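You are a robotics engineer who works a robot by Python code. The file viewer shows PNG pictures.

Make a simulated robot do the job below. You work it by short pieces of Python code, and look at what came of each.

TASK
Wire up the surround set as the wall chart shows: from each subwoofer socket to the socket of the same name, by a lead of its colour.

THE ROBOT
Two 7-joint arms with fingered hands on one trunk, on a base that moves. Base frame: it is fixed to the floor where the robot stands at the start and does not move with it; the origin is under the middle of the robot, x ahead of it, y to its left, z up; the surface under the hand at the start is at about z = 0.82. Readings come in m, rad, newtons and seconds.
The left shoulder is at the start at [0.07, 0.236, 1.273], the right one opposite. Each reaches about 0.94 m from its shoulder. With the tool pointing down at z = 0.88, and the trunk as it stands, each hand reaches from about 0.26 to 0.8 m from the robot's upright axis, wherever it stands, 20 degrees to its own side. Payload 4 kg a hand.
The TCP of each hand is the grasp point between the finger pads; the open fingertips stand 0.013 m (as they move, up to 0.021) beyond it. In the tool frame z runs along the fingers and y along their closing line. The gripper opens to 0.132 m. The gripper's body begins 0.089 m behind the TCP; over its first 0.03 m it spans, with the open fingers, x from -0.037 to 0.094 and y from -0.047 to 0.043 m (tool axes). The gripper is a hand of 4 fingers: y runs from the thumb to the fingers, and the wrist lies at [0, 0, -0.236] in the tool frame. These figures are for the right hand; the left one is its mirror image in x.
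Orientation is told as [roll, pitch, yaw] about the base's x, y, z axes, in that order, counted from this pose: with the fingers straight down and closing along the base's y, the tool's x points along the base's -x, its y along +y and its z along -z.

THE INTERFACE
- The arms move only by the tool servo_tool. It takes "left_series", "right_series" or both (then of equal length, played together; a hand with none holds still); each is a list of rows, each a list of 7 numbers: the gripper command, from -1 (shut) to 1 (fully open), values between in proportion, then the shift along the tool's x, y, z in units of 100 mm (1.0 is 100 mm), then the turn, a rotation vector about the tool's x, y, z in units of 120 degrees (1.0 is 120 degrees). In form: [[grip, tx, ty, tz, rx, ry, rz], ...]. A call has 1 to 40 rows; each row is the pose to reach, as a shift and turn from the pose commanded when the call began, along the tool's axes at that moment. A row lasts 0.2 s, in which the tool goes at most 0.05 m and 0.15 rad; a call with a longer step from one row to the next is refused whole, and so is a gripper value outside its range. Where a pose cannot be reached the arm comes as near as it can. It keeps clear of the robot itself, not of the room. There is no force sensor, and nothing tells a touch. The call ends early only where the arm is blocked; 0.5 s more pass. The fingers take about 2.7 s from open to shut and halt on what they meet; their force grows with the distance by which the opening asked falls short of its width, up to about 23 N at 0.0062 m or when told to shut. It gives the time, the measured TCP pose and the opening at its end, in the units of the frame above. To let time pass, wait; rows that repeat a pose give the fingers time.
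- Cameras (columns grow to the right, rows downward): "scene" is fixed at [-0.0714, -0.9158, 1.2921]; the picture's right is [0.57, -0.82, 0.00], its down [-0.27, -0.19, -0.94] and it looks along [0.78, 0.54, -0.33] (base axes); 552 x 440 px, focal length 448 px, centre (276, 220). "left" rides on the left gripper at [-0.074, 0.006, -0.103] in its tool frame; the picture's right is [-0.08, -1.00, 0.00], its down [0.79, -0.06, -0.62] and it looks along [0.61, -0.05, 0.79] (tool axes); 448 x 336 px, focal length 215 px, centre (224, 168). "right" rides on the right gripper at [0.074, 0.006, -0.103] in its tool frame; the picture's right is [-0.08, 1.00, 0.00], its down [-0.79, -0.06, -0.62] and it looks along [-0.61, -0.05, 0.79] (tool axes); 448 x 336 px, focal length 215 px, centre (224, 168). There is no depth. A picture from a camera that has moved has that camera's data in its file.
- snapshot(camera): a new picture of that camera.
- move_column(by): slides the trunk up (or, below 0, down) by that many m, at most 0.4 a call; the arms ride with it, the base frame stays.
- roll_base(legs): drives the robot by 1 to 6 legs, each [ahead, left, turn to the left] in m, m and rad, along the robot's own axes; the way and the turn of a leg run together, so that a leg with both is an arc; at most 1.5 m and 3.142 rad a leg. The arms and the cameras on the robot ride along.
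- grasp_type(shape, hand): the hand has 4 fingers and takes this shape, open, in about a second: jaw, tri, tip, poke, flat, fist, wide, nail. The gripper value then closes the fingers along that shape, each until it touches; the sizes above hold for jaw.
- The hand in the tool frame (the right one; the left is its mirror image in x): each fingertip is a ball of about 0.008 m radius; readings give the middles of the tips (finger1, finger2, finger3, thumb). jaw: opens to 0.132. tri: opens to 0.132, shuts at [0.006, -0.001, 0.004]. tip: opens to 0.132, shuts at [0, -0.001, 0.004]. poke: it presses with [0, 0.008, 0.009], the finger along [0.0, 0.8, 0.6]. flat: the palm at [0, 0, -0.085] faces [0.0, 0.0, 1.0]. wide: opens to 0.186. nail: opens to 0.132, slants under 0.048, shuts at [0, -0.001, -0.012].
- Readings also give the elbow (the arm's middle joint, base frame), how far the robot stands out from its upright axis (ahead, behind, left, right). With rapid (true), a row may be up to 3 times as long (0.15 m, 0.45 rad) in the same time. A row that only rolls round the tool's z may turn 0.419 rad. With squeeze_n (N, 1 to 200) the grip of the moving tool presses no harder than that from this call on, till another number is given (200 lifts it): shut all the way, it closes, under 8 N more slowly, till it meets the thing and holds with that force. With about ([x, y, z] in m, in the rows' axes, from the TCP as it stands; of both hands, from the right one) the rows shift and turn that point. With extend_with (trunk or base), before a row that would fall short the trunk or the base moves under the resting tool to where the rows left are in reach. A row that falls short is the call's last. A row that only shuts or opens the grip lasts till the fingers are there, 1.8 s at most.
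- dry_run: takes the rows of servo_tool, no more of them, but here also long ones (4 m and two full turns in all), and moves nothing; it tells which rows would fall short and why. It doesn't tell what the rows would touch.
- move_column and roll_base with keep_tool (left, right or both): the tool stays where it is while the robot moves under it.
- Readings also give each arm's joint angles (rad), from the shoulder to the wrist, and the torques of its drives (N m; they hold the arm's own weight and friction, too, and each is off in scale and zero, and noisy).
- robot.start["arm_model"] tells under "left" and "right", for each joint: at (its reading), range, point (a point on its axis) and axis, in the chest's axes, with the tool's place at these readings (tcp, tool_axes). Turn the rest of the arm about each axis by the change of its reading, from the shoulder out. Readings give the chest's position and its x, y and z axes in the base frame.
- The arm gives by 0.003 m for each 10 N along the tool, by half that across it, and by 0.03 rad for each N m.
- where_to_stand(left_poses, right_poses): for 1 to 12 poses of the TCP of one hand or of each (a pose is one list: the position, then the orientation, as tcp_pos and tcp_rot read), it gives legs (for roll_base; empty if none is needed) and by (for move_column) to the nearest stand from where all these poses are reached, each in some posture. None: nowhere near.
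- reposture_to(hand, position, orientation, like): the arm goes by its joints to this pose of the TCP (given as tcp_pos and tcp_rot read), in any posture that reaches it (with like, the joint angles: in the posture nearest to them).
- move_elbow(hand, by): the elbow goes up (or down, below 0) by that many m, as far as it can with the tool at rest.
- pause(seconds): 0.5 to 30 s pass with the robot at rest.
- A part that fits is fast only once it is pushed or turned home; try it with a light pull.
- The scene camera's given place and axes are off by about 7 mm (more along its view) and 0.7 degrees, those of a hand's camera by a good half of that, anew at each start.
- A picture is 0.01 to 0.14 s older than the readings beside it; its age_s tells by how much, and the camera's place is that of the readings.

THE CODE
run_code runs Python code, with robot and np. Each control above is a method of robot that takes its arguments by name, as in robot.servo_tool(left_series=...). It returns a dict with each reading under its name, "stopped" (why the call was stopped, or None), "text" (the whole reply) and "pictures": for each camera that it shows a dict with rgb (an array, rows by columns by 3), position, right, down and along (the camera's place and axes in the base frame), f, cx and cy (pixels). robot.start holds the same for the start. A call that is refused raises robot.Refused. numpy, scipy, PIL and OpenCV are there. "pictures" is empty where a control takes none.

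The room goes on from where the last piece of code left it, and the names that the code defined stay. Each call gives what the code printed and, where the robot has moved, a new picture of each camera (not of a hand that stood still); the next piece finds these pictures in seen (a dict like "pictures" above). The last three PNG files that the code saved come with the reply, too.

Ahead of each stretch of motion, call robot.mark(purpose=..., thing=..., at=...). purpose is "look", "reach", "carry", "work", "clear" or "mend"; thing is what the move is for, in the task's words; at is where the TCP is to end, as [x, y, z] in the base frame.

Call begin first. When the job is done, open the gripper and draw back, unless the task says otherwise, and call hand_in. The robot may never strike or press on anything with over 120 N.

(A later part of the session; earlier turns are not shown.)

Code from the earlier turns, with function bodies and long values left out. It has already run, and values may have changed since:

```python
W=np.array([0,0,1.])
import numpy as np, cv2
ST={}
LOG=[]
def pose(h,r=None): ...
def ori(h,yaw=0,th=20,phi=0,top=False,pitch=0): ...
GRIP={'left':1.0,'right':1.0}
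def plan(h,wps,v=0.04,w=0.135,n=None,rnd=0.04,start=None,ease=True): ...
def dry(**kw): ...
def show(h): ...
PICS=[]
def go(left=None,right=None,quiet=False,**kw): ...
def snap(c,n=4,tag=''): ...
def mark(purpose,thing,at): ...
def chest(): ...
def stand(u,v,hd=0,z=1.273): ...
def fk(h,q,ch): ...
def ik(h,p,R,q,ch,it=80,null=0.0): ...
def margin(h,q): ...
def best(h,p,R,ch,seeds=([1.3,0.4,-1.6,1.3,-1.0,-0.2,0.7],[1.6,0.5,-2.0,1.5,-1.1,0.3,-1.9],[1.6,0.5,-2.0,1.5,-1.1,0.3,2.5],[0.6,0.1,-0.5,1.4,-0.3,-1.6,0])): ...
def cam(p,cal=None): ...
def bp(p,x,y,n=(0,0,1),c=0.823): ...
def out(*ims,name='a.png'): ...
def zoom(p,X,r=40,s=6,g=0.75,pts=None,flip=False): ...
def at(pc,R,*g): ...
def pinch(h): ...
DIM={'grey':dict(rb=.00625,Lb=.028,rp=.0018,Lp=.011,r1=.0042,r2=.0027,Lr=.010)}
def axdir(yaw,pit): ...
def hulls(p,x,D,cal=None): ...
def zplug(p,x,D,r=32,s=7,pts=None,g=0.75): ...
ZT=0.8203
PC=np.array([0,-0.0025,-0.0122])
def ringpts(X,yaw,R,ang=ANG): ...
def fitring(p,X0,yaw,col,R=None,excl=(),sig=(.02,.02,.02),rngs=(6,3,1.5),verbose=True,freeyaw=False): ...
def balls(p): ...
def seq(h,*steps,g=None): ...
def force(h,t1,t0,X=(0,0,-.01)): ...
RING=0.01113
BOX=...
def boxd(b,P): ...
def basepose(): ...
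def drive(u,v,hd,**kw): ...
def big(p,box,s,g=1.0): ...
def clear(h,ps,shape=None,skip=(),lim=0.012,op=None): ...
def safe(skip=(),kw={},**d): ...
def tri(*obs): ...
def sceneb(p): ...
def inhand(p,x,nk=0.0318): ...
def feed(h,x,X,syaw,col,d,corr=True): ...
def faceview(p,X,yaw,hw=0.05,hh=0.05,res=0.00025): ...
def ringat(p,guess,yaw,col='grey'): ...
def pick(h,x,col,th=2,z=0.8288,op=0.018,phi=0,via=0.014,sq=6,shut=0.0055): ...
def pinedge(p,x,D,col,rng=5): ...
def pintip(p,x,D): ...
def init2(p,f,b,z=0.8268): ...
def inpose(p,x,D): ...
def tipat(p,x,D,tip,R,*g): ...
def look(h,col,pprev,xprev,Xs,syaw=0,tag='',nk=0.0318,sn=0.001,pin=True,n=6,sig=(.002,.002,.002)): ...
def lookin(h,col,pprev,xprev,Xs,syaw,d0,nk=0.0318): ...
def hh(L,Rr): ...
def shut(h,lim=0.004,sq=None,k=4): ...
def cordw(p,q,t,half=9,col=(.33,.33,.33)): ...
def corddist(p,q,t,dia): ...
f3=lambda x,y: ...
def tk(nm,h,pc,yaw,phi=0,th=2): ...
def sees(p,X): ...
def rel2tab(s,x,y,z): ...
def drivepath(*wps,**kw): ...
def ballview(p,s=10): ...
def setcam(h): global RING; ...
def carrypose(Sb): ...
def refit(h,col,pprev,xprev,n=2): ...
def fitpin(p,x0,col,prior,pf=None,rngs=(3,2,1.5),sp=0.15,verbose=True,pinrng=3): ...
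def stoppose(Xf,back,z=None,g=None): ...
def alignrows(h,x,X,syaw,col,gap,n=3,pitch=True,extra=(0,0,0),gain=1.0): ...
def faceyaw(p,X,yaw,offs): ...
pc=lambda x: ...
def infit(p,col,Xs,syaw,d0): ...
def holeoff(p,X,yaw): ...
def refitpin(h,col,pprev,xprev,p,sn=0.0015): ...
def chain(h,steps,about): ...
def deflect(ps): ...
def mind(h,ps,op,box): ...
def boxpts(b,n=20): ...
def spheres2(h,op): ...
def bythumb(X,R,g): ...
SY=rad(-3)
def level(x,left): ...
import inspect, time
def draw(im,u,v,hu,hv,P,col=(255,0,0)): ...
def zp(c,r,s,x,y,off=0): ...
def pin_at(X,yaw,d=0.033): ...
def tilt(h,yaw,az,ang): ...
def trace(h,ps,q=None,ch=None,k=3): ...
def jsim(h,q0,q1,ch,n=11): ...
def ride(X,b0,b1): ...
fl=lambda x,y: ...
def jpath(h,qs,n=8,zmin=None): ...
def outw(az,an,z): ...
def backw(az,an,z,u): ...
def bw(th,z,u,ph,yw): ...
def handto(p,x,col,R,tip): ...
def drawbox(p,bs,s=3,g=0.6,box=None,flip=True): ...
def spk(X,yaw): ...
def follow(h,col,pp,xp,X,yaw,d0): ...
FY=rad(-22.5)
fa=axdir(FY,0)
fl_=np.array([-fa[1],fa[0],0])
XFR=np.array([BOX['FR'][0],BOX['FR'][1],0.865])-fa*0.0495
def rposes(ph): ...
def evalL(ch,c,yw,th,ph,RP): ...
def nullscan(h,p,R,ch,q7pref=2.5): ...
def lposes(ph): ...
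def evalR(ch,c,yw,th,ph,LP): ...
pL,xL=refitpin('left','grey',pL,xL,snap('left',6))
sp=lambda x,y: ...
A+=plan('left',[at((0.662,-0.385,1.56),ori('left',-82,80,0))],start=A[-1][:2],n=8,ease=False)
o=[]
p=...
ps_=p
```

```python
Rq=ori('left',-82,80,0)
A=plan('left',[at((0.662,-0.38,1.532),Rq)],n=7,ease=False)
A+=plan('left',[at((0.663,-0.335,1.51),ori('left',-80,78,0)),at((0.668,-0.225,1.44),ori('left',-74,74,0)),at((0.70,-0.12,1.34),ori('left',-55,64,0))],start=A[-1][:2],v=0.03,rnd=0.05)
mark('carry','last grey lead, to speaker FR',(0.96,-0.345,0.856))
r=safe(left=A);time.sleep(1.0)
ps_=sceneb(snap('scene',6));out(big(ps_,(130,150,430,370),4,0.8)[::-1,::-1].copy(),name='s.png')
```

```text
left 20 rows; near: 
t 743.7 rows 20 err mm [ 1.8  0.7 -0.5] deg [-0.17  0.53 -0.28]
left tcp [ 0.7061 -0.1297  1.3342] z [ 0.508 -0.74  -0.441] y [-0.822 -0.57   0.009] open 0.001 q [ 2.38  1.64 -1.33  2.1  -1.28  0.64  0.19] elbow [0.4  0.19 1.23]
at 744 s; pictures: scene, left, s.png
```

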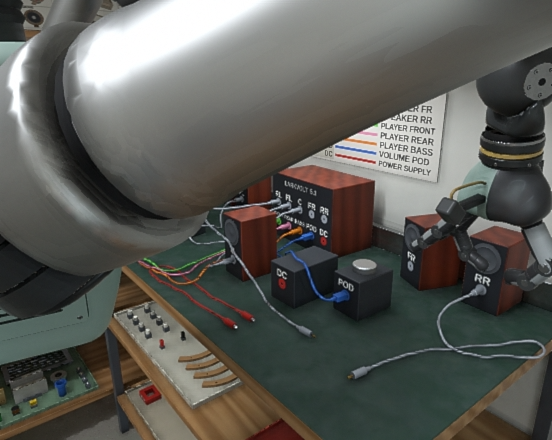

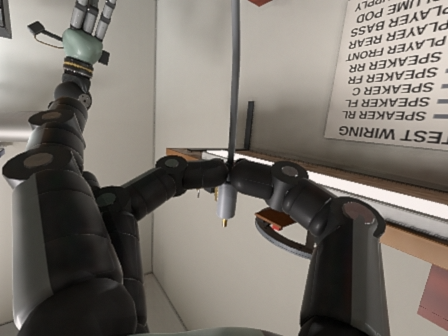

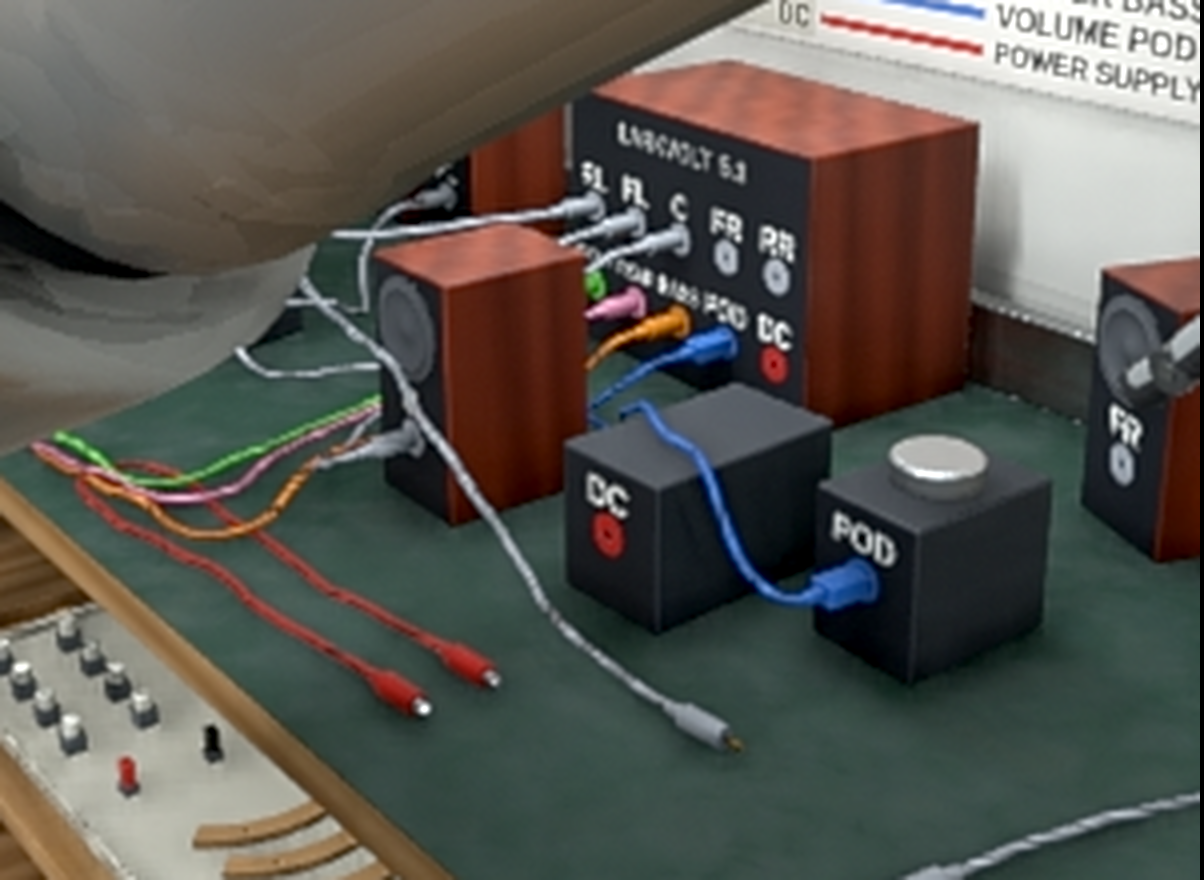

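```python
print(bp(ps_,*sp(725,737),c=0.826),bp(ps_,*sp(667,703),c=0.826))
A=plan('left',[at((0.785,-0.13,1.215),ori('left',-36,45,0)),at((0.875,-0.26,1.07),ori('left',-25,20,2)),at((0.925,-0.322,0.975),ori('left',-23,5,4)),at((0.94,-0.332,0.915),ori('left',-22.5,0,4))],v=0.035,rnd=0.05)
r=safe(left=A);time.sleep(.8);setcam('left')
pL,xL=refitpin('left','grey',pL,xL,snap('left',6));out(big(pL,(0,0,448,336),2),name='l.png')
ps_=sceneb(snap('scene',6));out(big(ps_,(170,170,470,390),4,0.8)[::-1,::-1].copy(),name='s.png')
```

```text
[ 0.6929 -0.3766  0.826 ] [ 0.6907 -0.3381  0.826 ]
left 18 rows; near: POD-spare -8mm@17, knob-spare 9mm@15
Traceback (most recent call last):
  File "code488", line 3, in <module>
    r=safe(left=A);time.sleep(.8);setcam('left')
RuntimeError: NOT MOVED
at 744 s; pictures: scene
```

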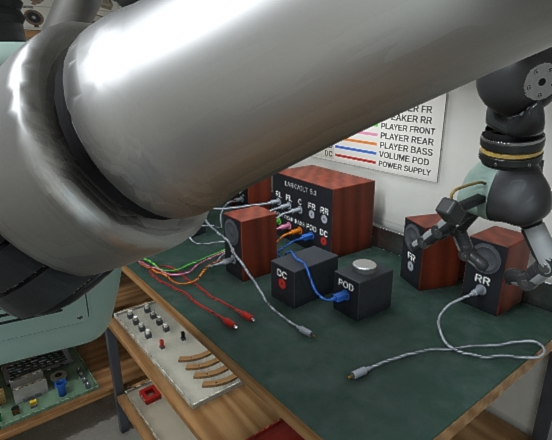

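```python
A=plan('left',[at((0.785,-0.13,1.215),ori('left',-36,45,0)),at((0.875,-0.255,1.08),ori('left',-25,20,3)),at((0.935,-0.325,0.995),ori('left',-23,6,8)),at((0.957,-0.339,0.935),ori('left',-22.5,0,10))],v=0.035,rnd=0.05)
r=safe(left=A);time.sleep(.8);setcam('left')
pL,xL=refitpin('left','grey',pL,xL,snap('left',6));out(drawbox(pL,[BOX['FR'],BOX['POD'],BOX['DC']],s=2,g=0.8),name='l.png')
ps_=sceneb(snap('scene',6));out(big(ps_,(170,170,470,390),4,0.8)[::-1,::-1].copy(),name='s.png')
```

```text
left 18 rows; near: 
t 748.7 rows 18 err mm [0.5 1.5 0.5] deg [ 0.35 -0.14  0.33]
left tcp [ 0.9558 -0.3417  0.9239] z [-0.063 -0.155 -0.986] y [-0.372 -0.913  0.167] open 0.0009 q [ 1.71  0.04 -2.37  0.47 -1.21  0.92  0.36] elbow [ 0.67 -0.23  1.25]
plug front [ 0.9889 -0.3487  0.9356] yaw,pitch [-19.7   9.7] sd mm [0.79 0.37 0.65] [0.7 0.9] n [65] mad [0.15] {}
  body only: pitch 6.9 z 0.9350; pin edge strength 15
in hand [ 2.  -3.5 -7. ] [ -0.7 -10. ]
at 749 s; pictures: scene, left, l.png, s.png
```

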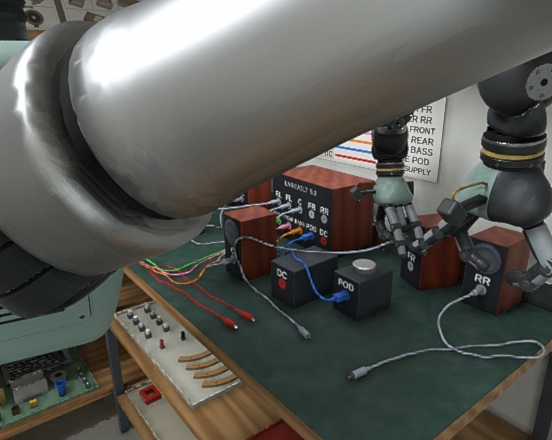

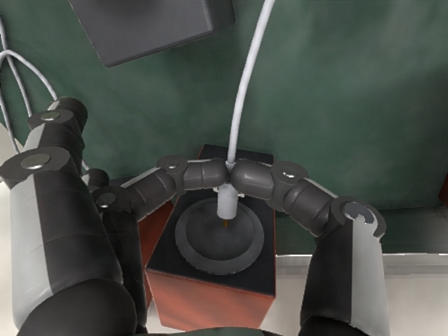

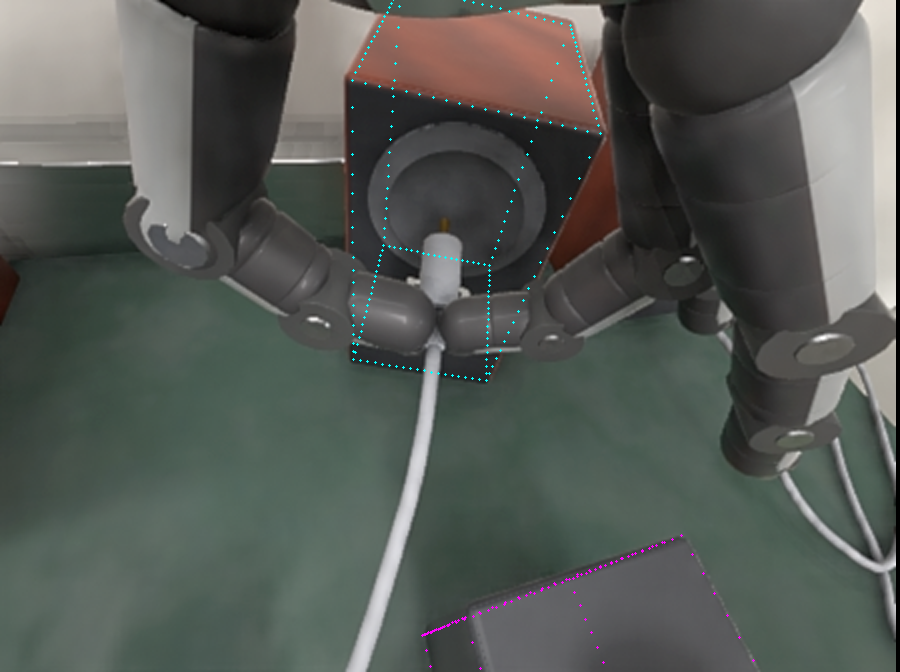

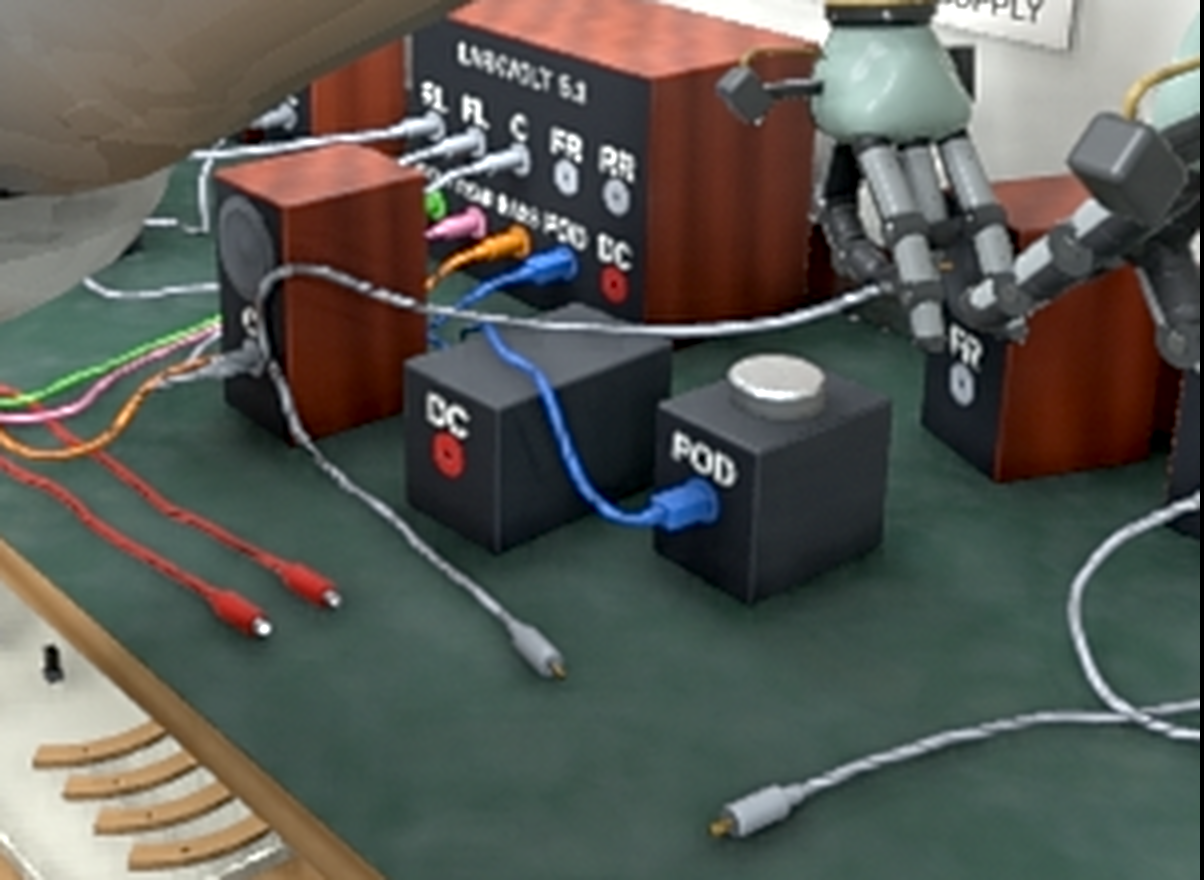

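```python
print(ST['right_fingertips'])
Rh=ori('left',-24,-2,8);tgL=handto(pL,xL,'grey',Rh,XFR+fl_*0.001-fa*0.011)
L=plan('left',[tgL],v=0.015)
cF=XFR+fa*0.05-fl_*0.016;cF[2]=ZT+0.147
SPr=np.array(ST['right_fingertips'][0]);Rs=ori('right',0,60,10);pS=cF+W*0.008-Rs@SPr
Rr=plan('right',[(np.array([0.86,-0.60,1.09]),ori('right',-3,38,6)),(pS+np.array([-0.03,-0.015,0.05]),Rs),(pS+W*0.012,Rs)],v=0.035,rnd=0.05)
print(pS,clear('left',L),clear('right',Rr,lim=0.02),hh(L,Rr),dry(left=L,right=Rr).split('\n')[0][:200]);_=trace('right',Rr,k=3)
home=at(XFR-fa*0.03+W*0.004,ori('left',-22.5,7,8));hh([home],[(pS,Rs)])
```

```text
[[0.0227, 0.1016, -0.0099], [0.0002, 0.0186, -0.0101], [-0.0229, 0.0992, -0.0099], [0.0, -0.0199, -0.0124]]
left 7 rows; near: FR-housing -2mm@6, POD-spare 6mm@2
right 14 rows; near: FR-spare 12mm@13
hands apart 0.044 at row 12 (housing-spare)
[ 1.0718 -0.4935  1.0074] True True 0.04389194246932419 left hand would fall short: row 5, 6, 7, 8, 9, 10, 11, 12, 13, 14 (row 5: joint 3 at its end (1 is at the shoulder); short by 0.009 m and 0.017 rad; another posture of the arm reaches the last pose; w
max err 0.0000 min margin 0.21 elbows [[0.43, -0.86, 1.38], [0.47, -0.82, 1.38], [0.52, -0.77, 1.34], [0.56, -0.73, 1.25], [0.58, -0.68, 1.17], [0.58, -0.67, 1.16]] q [ 1.37  0.05 -1.32  0.93 -0.5  -0.81 -0.11]
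hands apart 0.039 at row 0 (housing-spare)
at 749 s; pictures: scene
```

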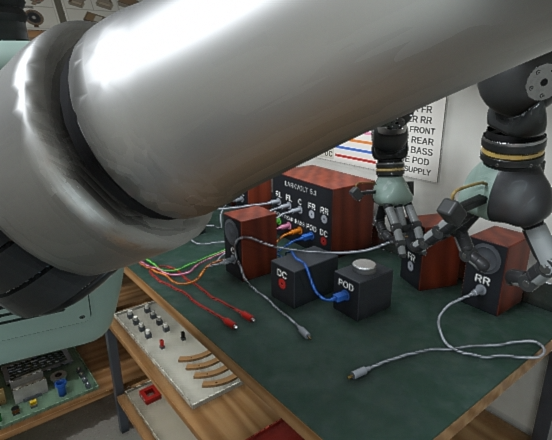

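```python
def tipclear(h,p,R,boxes=('POD','knob','DC','FR','RR','sub','C')):
    t=np.array(ST[h+'_fingertips']);o={}
    for i in (0,2):
        pts=[t[i]]+[t[i]*(1-f)+np.array([t[i][0],0.072,-0.033])*f for f in (.5,1)]
        Pw=p+np.array(pts)@R.T
        for k in boxes: o[k]=min(o.get(k,9),(boxd(BOX[k],Pw)-np.array([.008,.009,.0095])).min())
    return {k:round(v*1e3) for k,v in o.items() if v<0.03}
p0,R0=pose('left');print(ST['left_fingertips'])
for dz in (0,0.02,0.05): print(dz,tipclear('left',p0-W*dz,R0))
print(tipclear('left',*tgL))
for cz in (1.224,1.17,1.15):
    ch=(chest()[0]*[1,1,0]+[0,0,cz],chest()[1])
    for ph in (8,0):
        tg=handto(pL,xL,'grey',ori('left',-24,-2,ph),XFR+fa*0.003);q,e,_=ik('left',tg[0],tg[1],ST['left_joint angles'],ch,null=0.3);print(cz,ph,round(e,4),q.round(2))
```

```text
[[-0.0224, 0.0809, 0.0023], [-0.0001, 0.0057, -0.0112], [0.0232, 0.0819, 0.0022], [0.0002, -0.011, -0.0128]]
0 {'POD': 26}
0.02 {'POD': 10}
0.05 {'POD': 5}
{'POD': 8}
1.224 8 0.0306 [ 1.5  -0.09 -2.57  0.2  -1.04  1.11  0.43]
1.224 0 0.0287 [ 1.57 -0.09 -2.57  0.36 -1.05  0.95  0.51]
1.17 8 0.0274 [ 1.65 -0.05 -2.57  0.37 -1.04  1.12  0.48]
1.17 0 0.0297 [ 1.63 -0.12 -2.57  0.29 -1.21  1.01  0.37]
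1.15 8 0.0272 [ 1.71 -0.03 -2.57  0.43 -1.04  1.13  0.5 ]
1.15 0 0.0302 [ 1.67 -0.11 -2.57  0.34 -1.22  1.02  0.38]
at 749 s; pictures: none, as the robot has not moved
```

```python
print(chest()[0],basepose())
c0=chest();p,R,pts,ax=fk('left',np.array(ST['left_joint angles']),c0);print(p-pose('left')[0],pts[1],pts[5],np.linalg.norm(pts[1]-pts[5]),np.linalg.norm(pts[1]-pts[3]),np.linalg.norm(pts[3]-pts[5]))
for nm,ch in [('now',c0),('low',(c0[0]-W*0.06,c0[1])),('fwd',(c0[0]+[0.01,0,0],c0[1])),('fwd,low',(c0[0]+[0.01,0,-0.06],c0[1])),('turn',stand(0.224,-0.385,-16,1.224)),('turn,low',stand(0.224,-0.385,-16,1.17))]:
    o=[]
    for ph in (8,0,-8):
        tg=handto(pL,xL,'grey',ori('left',-24,-2,ph),XFR+fa*0.003);m,q,el=best('left',tg[0],tg[1],ch);p,R,pts,ax=fk('left',q,ch);o.append((round(float(m),2),q.round(2).tolist(),round(float(np.linalg.norm(pts[1]-(tg[0]-tg[1][:,2]*0.236))),3)))
    print(nm,*o,sep='\n   ')
```

```text
[ 0.2192 -0.3716  1.2225] (np.float64(0.21414393547886962), np.float64(-0.3703739527796491), np.float64(-11.762481315567324))
[-0.0036  0.0011  0.0028] [ 0.3311 -0.1525  1.2225] [ 0.9665 -0.3032  1.1596] 0.6560799352882198 0.3488330884618987 0.3180189104848778
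now
   (0.31, [1.19, -0.02, 0.15, 0.35, -0.52, -1.61, -1.3], 0.697)
   (0.33, [1.19, -0.03, -0.0, 0.37, -0.62, -1.6, -1.14], 0.693)
   (0.35, [1.19, -0.04, -0.15, 0.39, -0.66, -1.6, -1.03], 0.69)
low
   (0.27, [1.3, -0.01, 0.22, 0.31, -0.76, -1.7, -1.08], 0.688)
   (0.28, [1.3, -0.02, 0.08, 0.31, -0.84, -1.69, -0.94], 0.684)
   (0.29, [1.3, -0.04, -0.07, 0.33, -0.89, -1.68, -0.84], 0.681)
fwd
   (0.31, [1.19, -0.01, 0.16, 0.35, -0.75, -1.62, -1.09], 0.688)
   (0.33, [1.19, -0.02, 0.01, 0.37, -0.83, -1.6, -0.95], 0.683)
   (0.35, [1.19, -0.03, -0.14, 0.39, -0.86, -1.6, -0.85], 0.681)
fwd,low
   (0.24, [1.31, 0.0, 0.24, 0.28, -0.95, -1.7, -0.9], 0.679)
   (0.25, [1.32, -0.02, 0.09, 0.29, -1.02, -1.69, -0.78], 0.674)
   (0.29, [1.31, -0.04, -0.04, 0.32, -1.05, -1.7, -0.69], 0.672)
turn
   (0.31, [1.18, 0.11, 0.23, 0.34, -1.04, -1.63, -0.86], 0.672)
   (0.34, [1.15, 0.09, 0.12, 0.43, -1.08, -1.67, -0.76], 0.666)
   (0.25, [1.07, 0.05, 0.04, 0.59, -0.99, -1.75, -0.79], 0.663)
turn,low
   (0.05, [1.05, -0.03, 0.39, 0.8, -0.64, -1.96, -1.26], 0.663)
   (0.05, [1.0, -0.02, 0.19, 0.89, -0.5, -1.95, -1.32], 0.657)
   (0.06, [0.97, 0.0, 0.01, 0.93, -0.43, -1.95, -1.31], 0.654)
at 749 s; pictures: none, as the robot has not moved
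```

```python
def chk(st,tasks):
    ch=stand(st[0]+0.005,st[1]-0.001,st[2],st[3]);o=[]
    for nm,h,p,R,sd in tasks:
        q,e,pts=ik(h,p,R,sd,ch,it=100,null=0.3);o.append('%s %.2f(q4 %.2f)'%(nm,margin(h,q) if e<1e-3 else -e*10,q[3]))
    print(st,', '.join(o))
qa=[1.7,0.2,-2.0,0.9,-1.2,0.5,0.5];qb=[1.8,0.6,-2.1,2.3,-1.0,0,0]
tg=handto(pL,xL,'grey',ori('left',-24,-2,4),XFR+fa*0.003)
TS=[('FR','left',tg[0],tg[1],qa),('steady','right',pS-W*0.012,Rs,[1.37,0.05,-1.32,0.93,-0.5,-0.81,-0.11]),tk('redN','left',(0.594,-0.236,0.8288),-87,3,5)+(qb,),tk('redF','left',(0.635,-0.236,0.8288),-90,3,5)+(qb,),
 tk('sDC0','left',(0.905,-0.125,0.865),-3,-10,-2)+(qa,),tk('sDC','left',(0.925,-0.125,0.868),-3,-10,-2)+(qa,),tk('sFR','left',(0.927,-0.075,0.925),-3,-8,-2)+(qa,),tk('sRR','left',(0.925,-0.125,0.925),-3,-8,-2)+(qa,),tk('DC','left',(0.69,-0.243,0.868),0,0,0)+(qb,),tk('g5b','left',(0.70,-0.505,0.8288),-185,3,5)+([1.8,0.3,-2.1,2.0,-1.0,0,-2.2],)]
for st in [(0.219,-0.385,-18,1.224),(0.219,-0.385,-16,1.224),(0.219,-0.385,-16,1.18),(0.219,-0.40,-17,1.224),(0.221,-0.385,-17,1.2)]: chk(st,TS)
```

```text
(0.219, -0.385, -18, 1.224) FR 0.14(q4 0.51), steady 0.21(q4 0.71), redN 0.09(q4 2.43), redF 0.21(q4 2.30), sDC0 0.10(q4 1.23), sDC 0.10(q4 1.10), sFR 0.05(q4 1.11), sRR 0.06(q4 1.16), DC 0.16(q4 2.20), g5b 0.29(q4 1.55)
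(0.219, -0.385, -16, 1.224) FR 0.01(q4 0.49), steady 0.28(q4 0.79), redN 0.11(q4 2.40), redF 0.21(q4 2.28), sDC0 0.11(q4 1.19), sDC 0.10(q4 1.05), sFR 0.05(q4 1.06), sRR 0.07(q4 1.11), DC 0.18(q4 2.17), g5b 0.29(q4 1.51)
(0.219, -0.385, -16, 1.18) FR 0.03(q4 0.54), steady 0.29(q4 0.82), redN 0.03(q4 2.48), redF 0.17(q4 2.35), sDC0 0.08(q4 1.23), sDC 0.07(q4 1.10), sFR 0.02(q4 1.08), sRR 0.04(q4 1.13), DC 0.15(q4 2.22), g5b 0.29(q4 1.57)
(0.219, -0.4, -17, 1.224) FR 0.13(q4 0.50), steady 0.21(q4 0.72), redN 0.09(q4 2.42), redF 0.20(q4 2.29), sDC0 0.10(q4 1.20), sDC 0.10(q4 1.07), sFR 0.05(q4 1.07), sRR 0.06(q4 1.13), DC 0.16(q4 2.19), g5b 0.29(q4 1.57)
(0.221, -0.385, -17, 1.2) FR 0.12(q4 0.53), steady 0.26(q4 0.79), redN 0.05(q4 2.47), redF 0.18(q4 2.34), sDC0 0.09(q4 1.25), sDC 0.08(q4 1.12), sFR 0.03(q4 1.11), sRR 0.05(q4 1.16), DC 0.15(q4 2.22), g5b 0.29(q4 1.57)
at 749 s; pictures: none, as the robot has not moved
```

```python
r=drive(0.219,-0.385,-18,keep_tool='left');show('left');show('right');time.sleep(.4)
pL,xL=refitpin('left','grey',pL,xL,snap('left',6))
Rh=ori('left',-24,-2,4);tgL=handto(pL,xL,'grey',Rh,XFR+fl_*0.001-fa*0.0105)
L=plan('left',[tgL],v=0.015)
Rr=plan('right',[(np.array([0.85,-0.62,1.09]),ori('right',-3,38,6)),(pS+np.array([-0.03,-0.015,0.05]),Rs),(pS+W*0.012,Rs)],v=0.035,rnd=0.05)
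print([tipclear('left',a,b) for a,b,c in L]);print(clear('left',L),clear('right',Rr,lim=0.02),hh(L,Rr),dry(left=L+plan('left',[(tgL[0]+fa*0.016,Rh)],start=tgL),right=Rr).split('\n')[0][:200])
```

```text
base [  0.216  -0.386 -17.549] None t 750.3
left tcp [ 0.9558 -0.3408  0.9225] z [-0.06  -0.153 -0.986] y [-0.375 -0.912  0.164] open 0.0009 q [ 1.75  0.41 -2.02  0.83 -1.32  0.53  0.36] elbow [ 0.7  -0.17  1.27]
right tcp [ 0.6734 -0.7475  1.0485] z [ 0.188  0.025 -0.982] y [0.204 0.977 0.064] open 0.0209 q [ 2.21  0.75 -2.    1.93 -1.28  0.3   1.07] elbow [ 0.37 -0.91  1.38]
plug front [ 0.9882 -0.3463  0.9347] yaw,pitch [-19.5   9.7] sd mm [0.8  0.37 0.66] [0.7 0.9] n [59] mad [0.11] {}
  body only: pitch 8.5 z 0.9344; pin edge strength 16
in hand [ 0.8 -4.6 -7.7] [-1.2 -9.9]
[{'POD': 18}, {'POD': 9}, {'POD': 8}, {'POD': 8}, {'POD': 9}, {'POD': 9}, {'POD': 10}]
left 7 rows; near: FR-housing -4mm@6, POD-spare 7mm@2, FR-palm 12mm@6
right 16 rows; near: FR-spare 12mm@15
hands apart 0.038 at row 14 (housing-spare)
True True 0.03779203734639537 every row is in reach
at 750 s; pictures: scene, right
```

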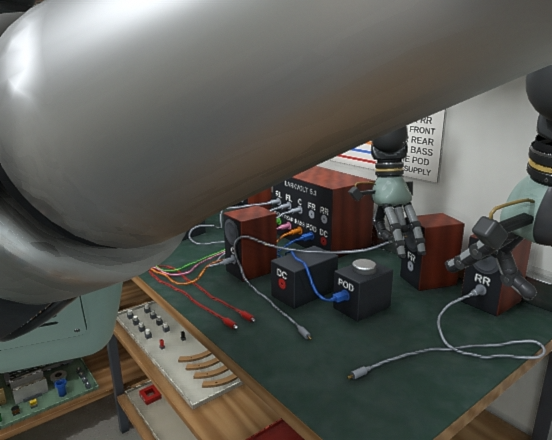

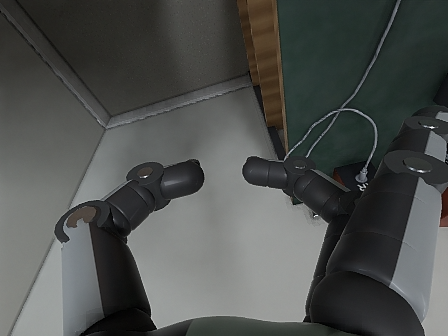

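```python
L=[L[0]]*0+plan('left',[tgL],n=len(Rr))
r=safe(left=L,right=Rr)
pL,xL,X1=look('left','grey',pL,xL,XFR,syaw=FY,sig=(.004,.004,.003))
fitring(pL,X1,FY,'grey',excl=balls(pL)+hulls(pL,xL,DIM['grey']),sig=(.005,.003,.001),rngs=(3,1.5),freeyaw=True)
out(zplug(pL,xL,DIM['grey'],40,7,pts=ringpts(X1,FY,RING))[::-1,::-1].copy());setcam('right');pR=snap('right',4);setcam('left')
out(drawbox(pR,[BOX['FR'],BOX['RR']],s=2,g=0.8),name='r.png');ps_=sceneb(snap('scene',6));out(big(ps_,(350,150,552,330),5,0.8)[::-1,::-1].copy(),name='s.png')
p,R=pose('right');print('spare tip',p+R@np.array(ST['right_fingertips'][0]),cF)
```

```text
left 16 rows; near: FR-housing -4mm@15, POD-spare 6mm@4, FR-palm 12mm@15
right 16 rows; near: 
t 754.6 rows 16 err mm [0.7 0.5 1.8] deg [-0.48 -0.21  0.15]
left tcp [ 0.9618 -0.3452  0.8539] z [-0.056 -0.058 -0.997] y [-0.404 -0.912  0.076] open 0.0009 q [ 1.63  0.26 -2.16  0.65 -1.25  0.56  0.34] elbow [ 0.7  -0.23  1.22]
t 754.6 rows 16 err mm [-0.7  0.4  2.1] deg [ 0.02  0.15 -0.1 ]
right tcp [ 1.0711 -0.4931  1.0215] z [ 0.865 -0.088 -0.495] y [ 0.001  0.985 -0.173] open 0.0209 q [ 1.7  -0.26 -2.06  0.74 -0.61 -0.36  0.68] elbow [ 0.56 -0.62  1.25]
plug front [ 0.9956 -0.3541  0.8625] yaw,pitch [-22.2   4.5] sd mm [0.63 0.27 0.54] [0.6 0.9] n [64] mad [0.13] {}
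  body only: pitch 6.6 z 0.8631; pin edge strength 11
ring [ 1.0077 -0.3599  0.8667] yaw -22.5 sd mm [0.39 0.17 0.32] n 62 mad 0.06
tip-socket mm (along,left,up) [-3.5  0.8 -3.4] yaw err 0.3 in hand [ 2.6 -4.1 -6.5] [-1.4 -6.2]
ring [ 1.0076 -0.3598  0.8668] yaw -22.5 sd mm [0.38 0.16 0.3 ] n 62 mad 0.06
spare tip [ 1.0512 -0.3955  0.9895] [ 1.0518 -0.396   0.9673]
at 755 s; pictures: scene, right, left, a.png, r.png, s.png
```

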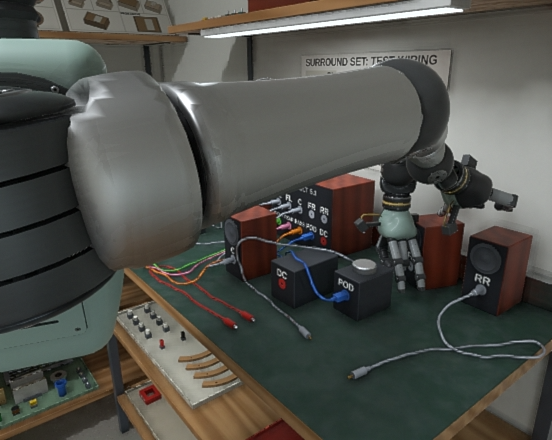

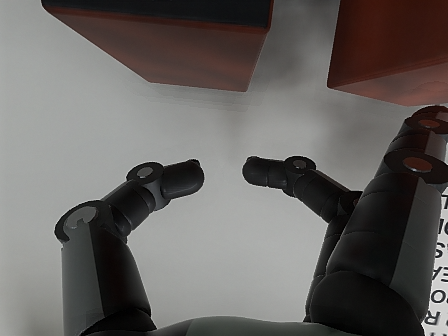

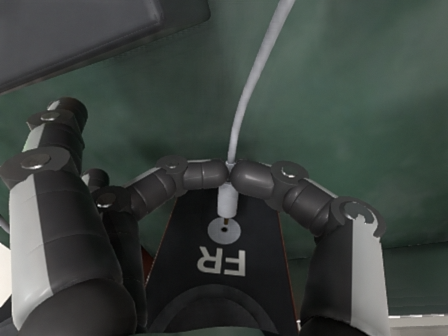

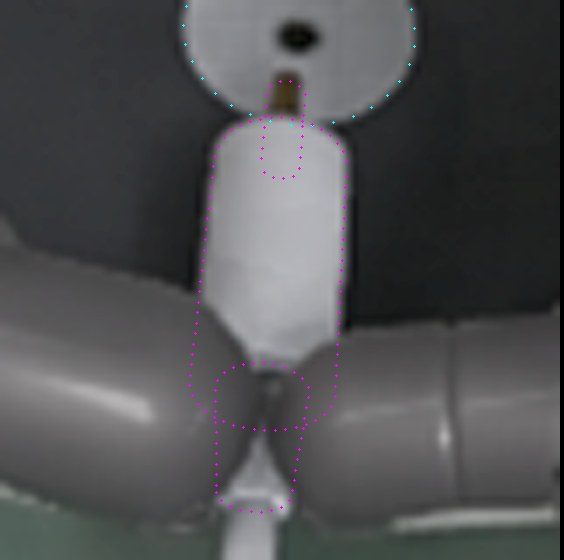

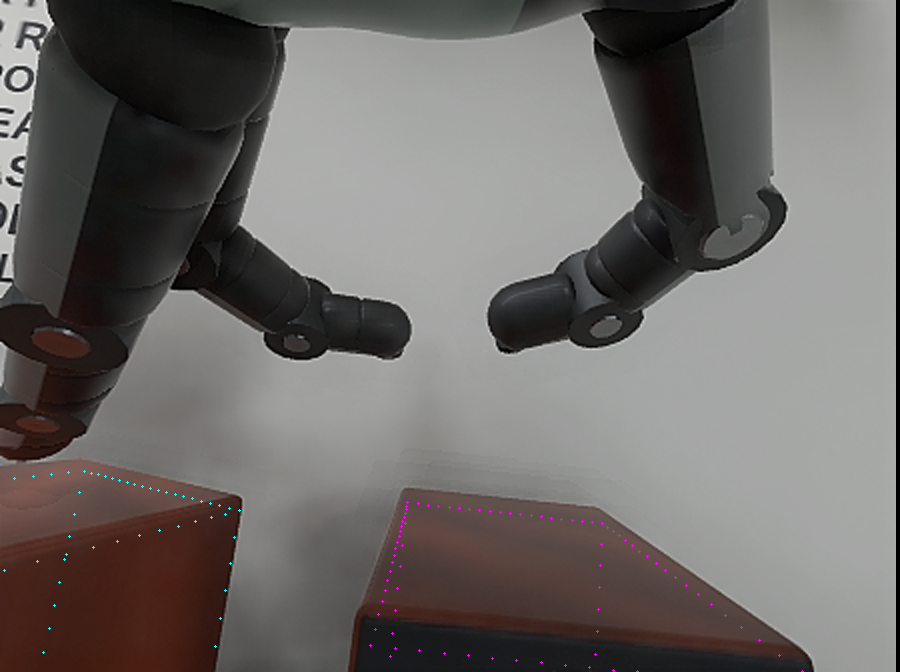

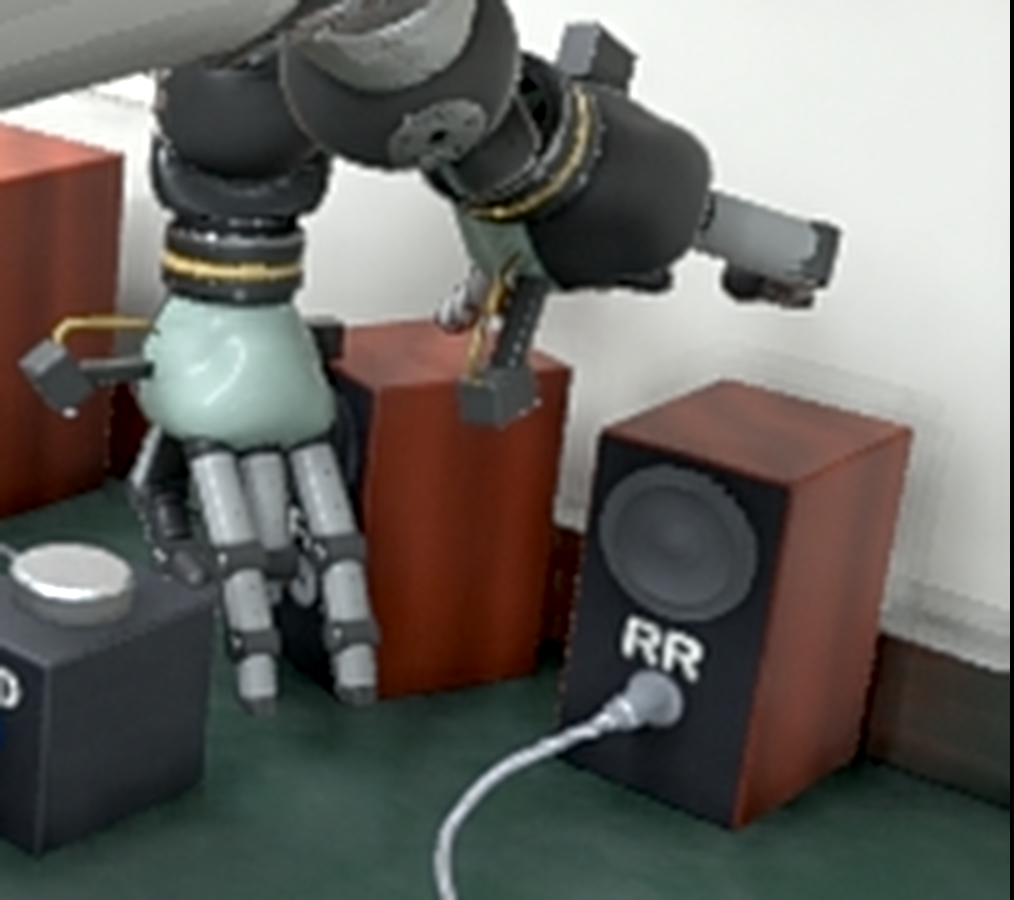

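```python
XFR=X1.copy();T0=LOG[-1];TR0=LOG[-1]
mark('work','grey plug into speaker FR, speaker held from above',pose('left')[0]+fa*0.015)
r=go(right=seq('right',-W*0.008,-W*0.013,-W*0.018),left=seq('left',W*0.001,W*0.002-fl_*0.0004,W*0.0026-fl_*0.0007),quiet=True)
time.sleep(.3);force('right',LOG[-1],TR0,SPr);p,R=pose('right');print('spare tip',p+R@np.array(ST['right_fingertips'][0]),ST['right_fingertips'][0])
pL,xL,X1=look('left','grey',pL,xL,XFR,syaw=FY,pin=False)
out(zplug(pL,xL,DIM['grey'],30,10,pts=ringpts(X1,FY,RING))[::-1,::-1].copy(),zoom(pL,X1,16,18,flip=True))
```

```text
force on hand [-1.6 -2.2  6.4] resid [ 0.6 -1.6 -0.   1.5 -1.1 -1.5  1. ]
spare tip [ 1.051  -0.3963  0.9756] [0.0231, 0.1005, -0.0107]
plug front [ 0.9937 -0.3551  0.8654] yaw,pitch [-22.2   5. ] sd mm [0.73 0.31 0.8 ] [0.6 2.4] n [64] mad [0.13] {}
ring [ 1.0064 -0.3599  0.8668] yaw -22.5 sd mm [0.42 0.18 0.34] n 58 mad 0.07
tip-socket mm (along,left,up) [-3.6 -0.4 -0.6] yaw err 0.3 in hand [ 2.  -3.5 -6.8] [-1.3 -7.4]
at 756 s; pictures: scene, right, a.png
```

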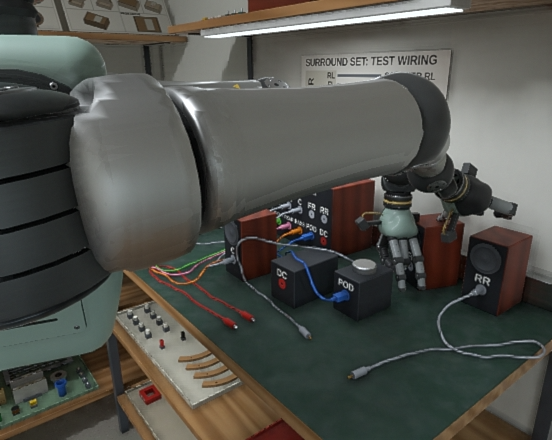

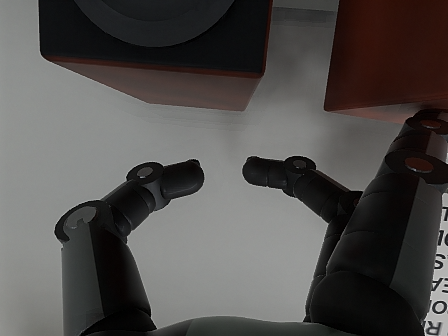

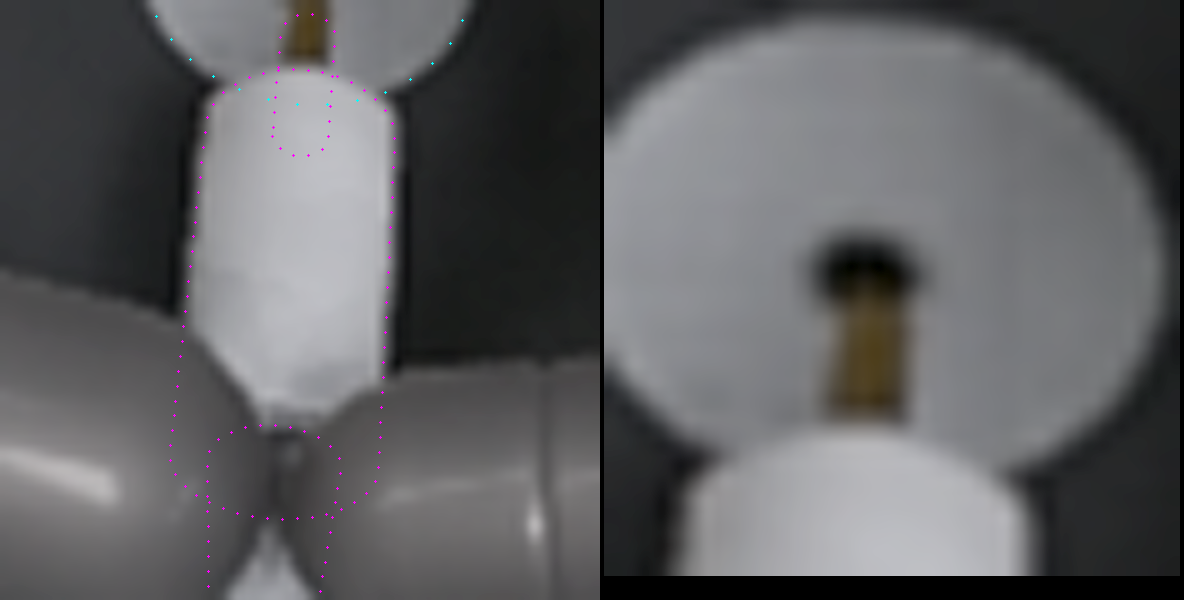

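```python
r=go(right=seq('right',-W*0.004,-W*0.0085),quiet=True)
time.sleep(.3);force('right',LOG[-1],TR0,SPr);p,R=pose('right');print('spare tip',p+R@np.array(ST['right_fingertips'][0]),ST['right_fingertips'][0]);clear('right',[(p,R,GRIP['right'])],skip=('FR',),lim=0.03)
pL,xL,X1=look('left','grey',pL,xL,XFR,syaw=FY,pin=True,n=10)
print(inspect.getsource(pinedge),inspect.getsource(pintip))
out(zplug(pL,xL,DIM['grey'],36,10,pts=ringpts(X1,FY,RING))[::-1,::-1].copy(),zoom(pL,X1,16,18,flip=True))
```

```text
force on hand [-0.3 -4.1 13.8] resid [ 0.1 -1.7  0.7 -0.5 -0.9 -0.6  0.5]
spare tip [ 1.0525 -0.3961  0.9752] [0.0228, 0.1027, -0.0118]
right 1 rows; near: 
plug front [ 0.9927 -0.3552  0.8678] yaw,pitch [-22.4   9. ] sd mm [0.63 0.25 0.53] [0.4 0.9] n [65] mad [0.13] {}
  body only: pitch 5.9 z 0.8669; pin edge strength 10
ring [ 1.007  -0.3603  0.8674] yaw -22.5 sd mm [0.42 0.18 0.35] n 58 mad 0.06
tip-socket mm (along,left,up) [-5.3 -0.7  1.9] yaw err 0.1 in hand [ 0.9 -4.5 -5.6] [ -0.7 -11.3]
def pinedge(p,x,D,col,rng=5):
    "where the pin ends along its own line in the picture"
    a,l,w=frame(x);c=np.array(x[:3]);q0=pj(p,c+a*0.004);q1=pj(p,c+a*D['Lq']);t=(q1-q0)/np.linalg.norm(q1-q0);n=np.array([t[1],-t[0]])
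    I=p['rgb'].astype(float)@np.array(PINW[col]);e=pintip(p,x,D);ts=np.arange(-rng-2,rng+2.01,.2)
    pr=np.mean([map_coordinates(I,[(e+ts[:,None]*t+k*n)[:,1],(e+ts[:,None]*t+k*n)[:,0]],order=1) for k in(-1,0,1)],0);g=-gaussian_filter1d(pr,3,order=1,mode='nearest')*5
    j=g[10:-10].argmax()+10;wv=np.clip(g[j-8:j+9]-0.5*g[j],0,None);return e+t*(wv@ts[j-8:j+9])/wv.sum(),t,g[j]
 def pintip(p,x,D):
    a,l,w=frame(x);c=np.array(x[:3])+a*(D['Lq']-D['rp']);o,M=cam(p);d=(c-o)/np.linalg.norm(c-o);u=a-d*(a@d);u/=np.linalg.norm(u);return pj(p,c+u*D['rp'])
at 757 s; pictures: scene, right, a.png
```

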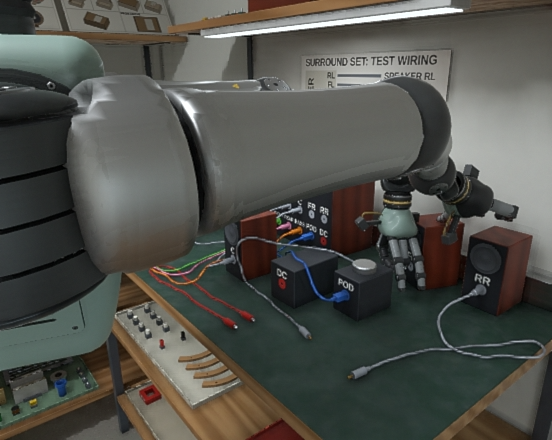

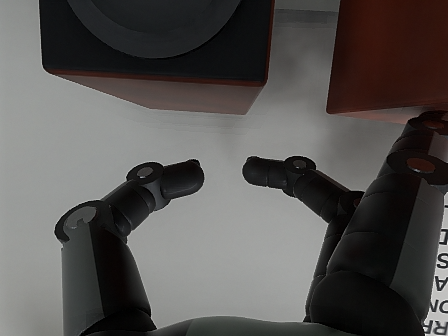

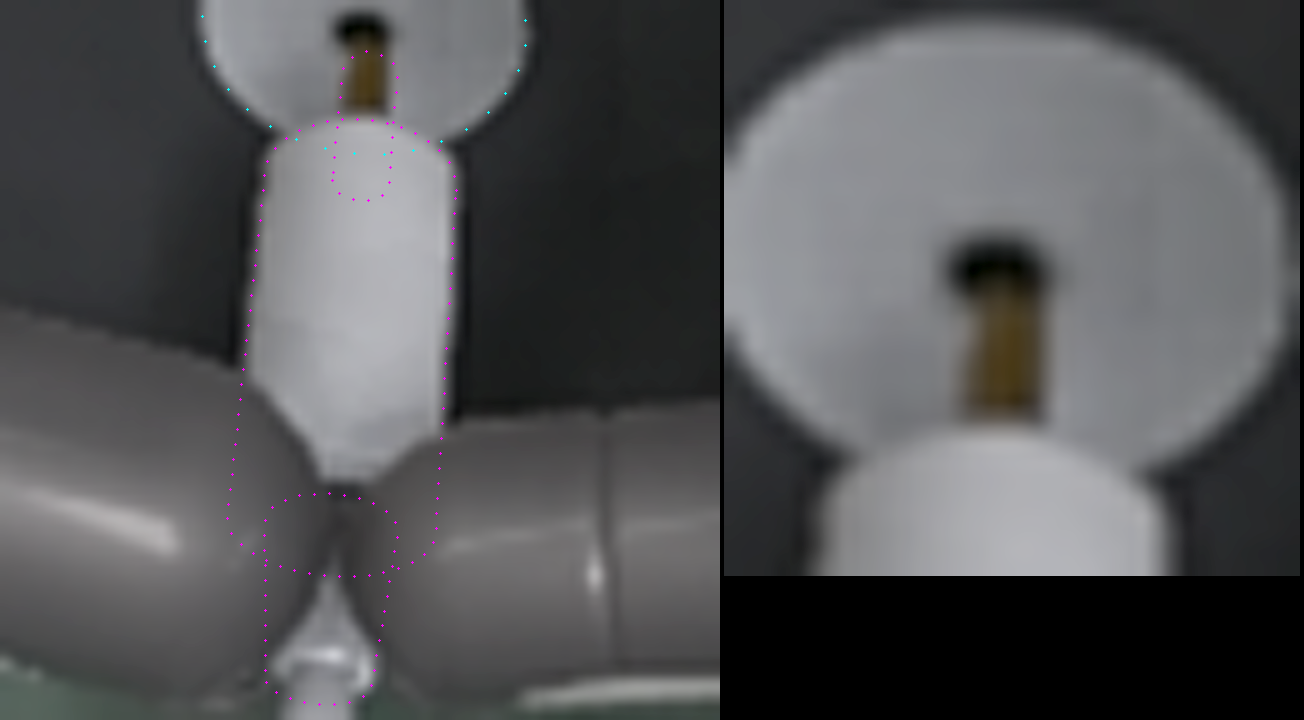

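```python
def pr_(p,X,yaw):
    a=axdir(yaw,0);l=np.array([-a[1],a[0],0]);o,M=cam(p);P,R=p['pose'];cpos=np.array([0.074 if p['cam']=='right' else -0.074,0.006,-0.103]);d=o+R@(PC-cpos)-X;return (np.array([d@a,d@l,d[2]])*1e3).round(1)
print('RL mouth',pr_(PICS[464],np.array([0.9742,0.0756,0.9269]),SY),'now',pr_(pL,X1,FY))
XFR=X1.copy();T0=LOG[-1]
r=go(left=seq('left',fa*0.0028+fl_*0.0004-W*0.0006),right=seq('right',-W*0.005),quiet=True);force('right',LOG[-1],TR0,SPr)
pL,xL,X1=look('left','grey',pL,xL,XFR,syaw=FY,pin=False);print(pr_(pL,X1,FY));force('left',LOG[-1],T0,(.04,0,-.01))
out(zoom(PICS[464],(224,205),36,8,flip=True),zoom(pL,(224,205),36,8,flip=True),zoom(pL,X1,16,18,flip=True))
```

```text
RL mouth [-44.1   0.3   0.1] now [-47.4  -1.1   1.5]
force on hand [ 0.7 -7.7 17.6] resid [ 1.3 -3.2 -0.6 -0.1 -0.7 -1.5 -0.8]
plug front [ 0.9968 -0.3555  0.8662] yaw,pitch [-22.3   7.1] sd mm [0.74 0.31 0.81] [0.6 2.5] n [64] mad [0.12] {}
ring [ 1.0062 -0.3597  0.8682] yaw -22.5 sd mm [0.42 0.18 0.35] n 56 mad 0.06
tip-socket mm (along,left,up) [-0.4  0.4 -0.7] yaw err 0.2 in hand [ 2.3 -3.6 -6.4] [-1.  -9.4]
[-42.8  -0.5   0.3]
force on hand [-0.3 -0.3 -0.5] resid [ 0.4  0.6  1.5  1.7 -0.2 -1.   0.2]
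at 758 s; pictures: scene, right, left, a.png
```

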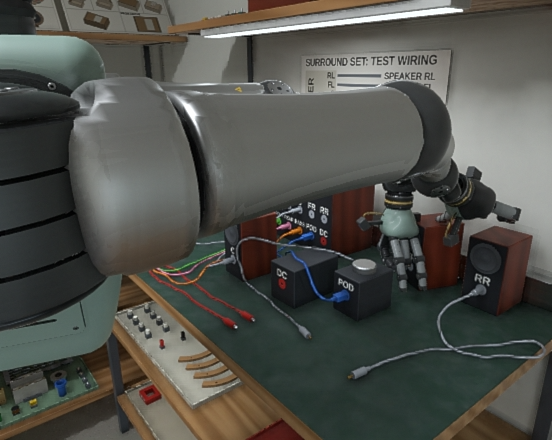

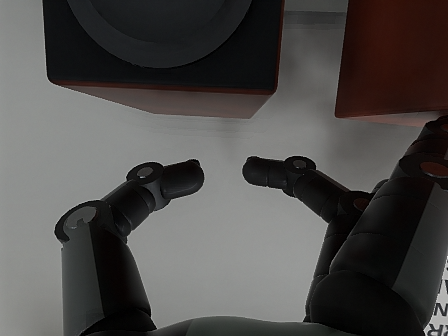

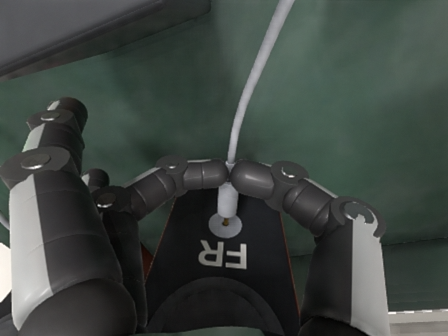

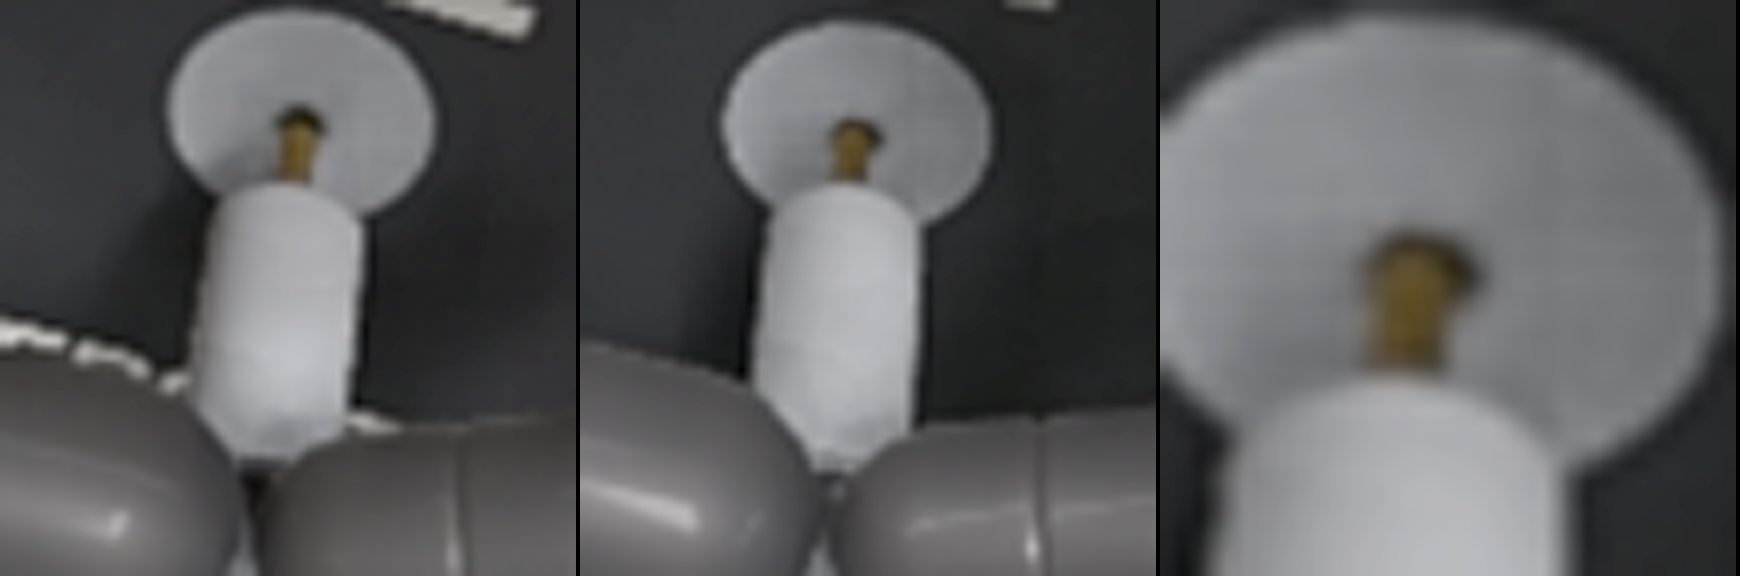

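```python
XFR=X1.copy()
r=go(left=seq('left',fa*0.001-fl_*0.0003+W*0.0002,fa*0.0042-fl_*0.0003+W*0.0002),right=seq('right',np.array([0,-0.0015,0]),np.array([0,-0.003,0])),quiet=True);force('right',LOG[-1],TR0,SPr)
pL,xL,X1=lookin('left','grey',pL,xL,XFR,FY,0.002);print(pr_(pL,X1,FY))
out(zplug(pL,xL,DIM['grey'],30,10,pts=ringpts(X1,FY,RING))[::-1,::-1].copy(),zoom(pL,X1,16,18,flip=True))
```

```text
force on hand [ 1.7 -4.8 16.1] resid [ 1.4 -2.3 -1.4 -0.6  0.4 -0.8 -2.3]
depth 2.0 yaw err -1.2 pitch 8.7 in hand [-1.1 -3.2 -6.4] [  0.5 -10.4] socket [ 1.0055 -0.3596  0.867 ] moved [-0.6  0.2 -1.2] open 0.0006
force on hand [-7.   2.3  0.2] resid [ 0.2  0.8 -0.4  0.4  0.2  0.2 -0.5]
[-39.    0.2   0.6]
at 759 s; pictures: scene, left, a.png
```

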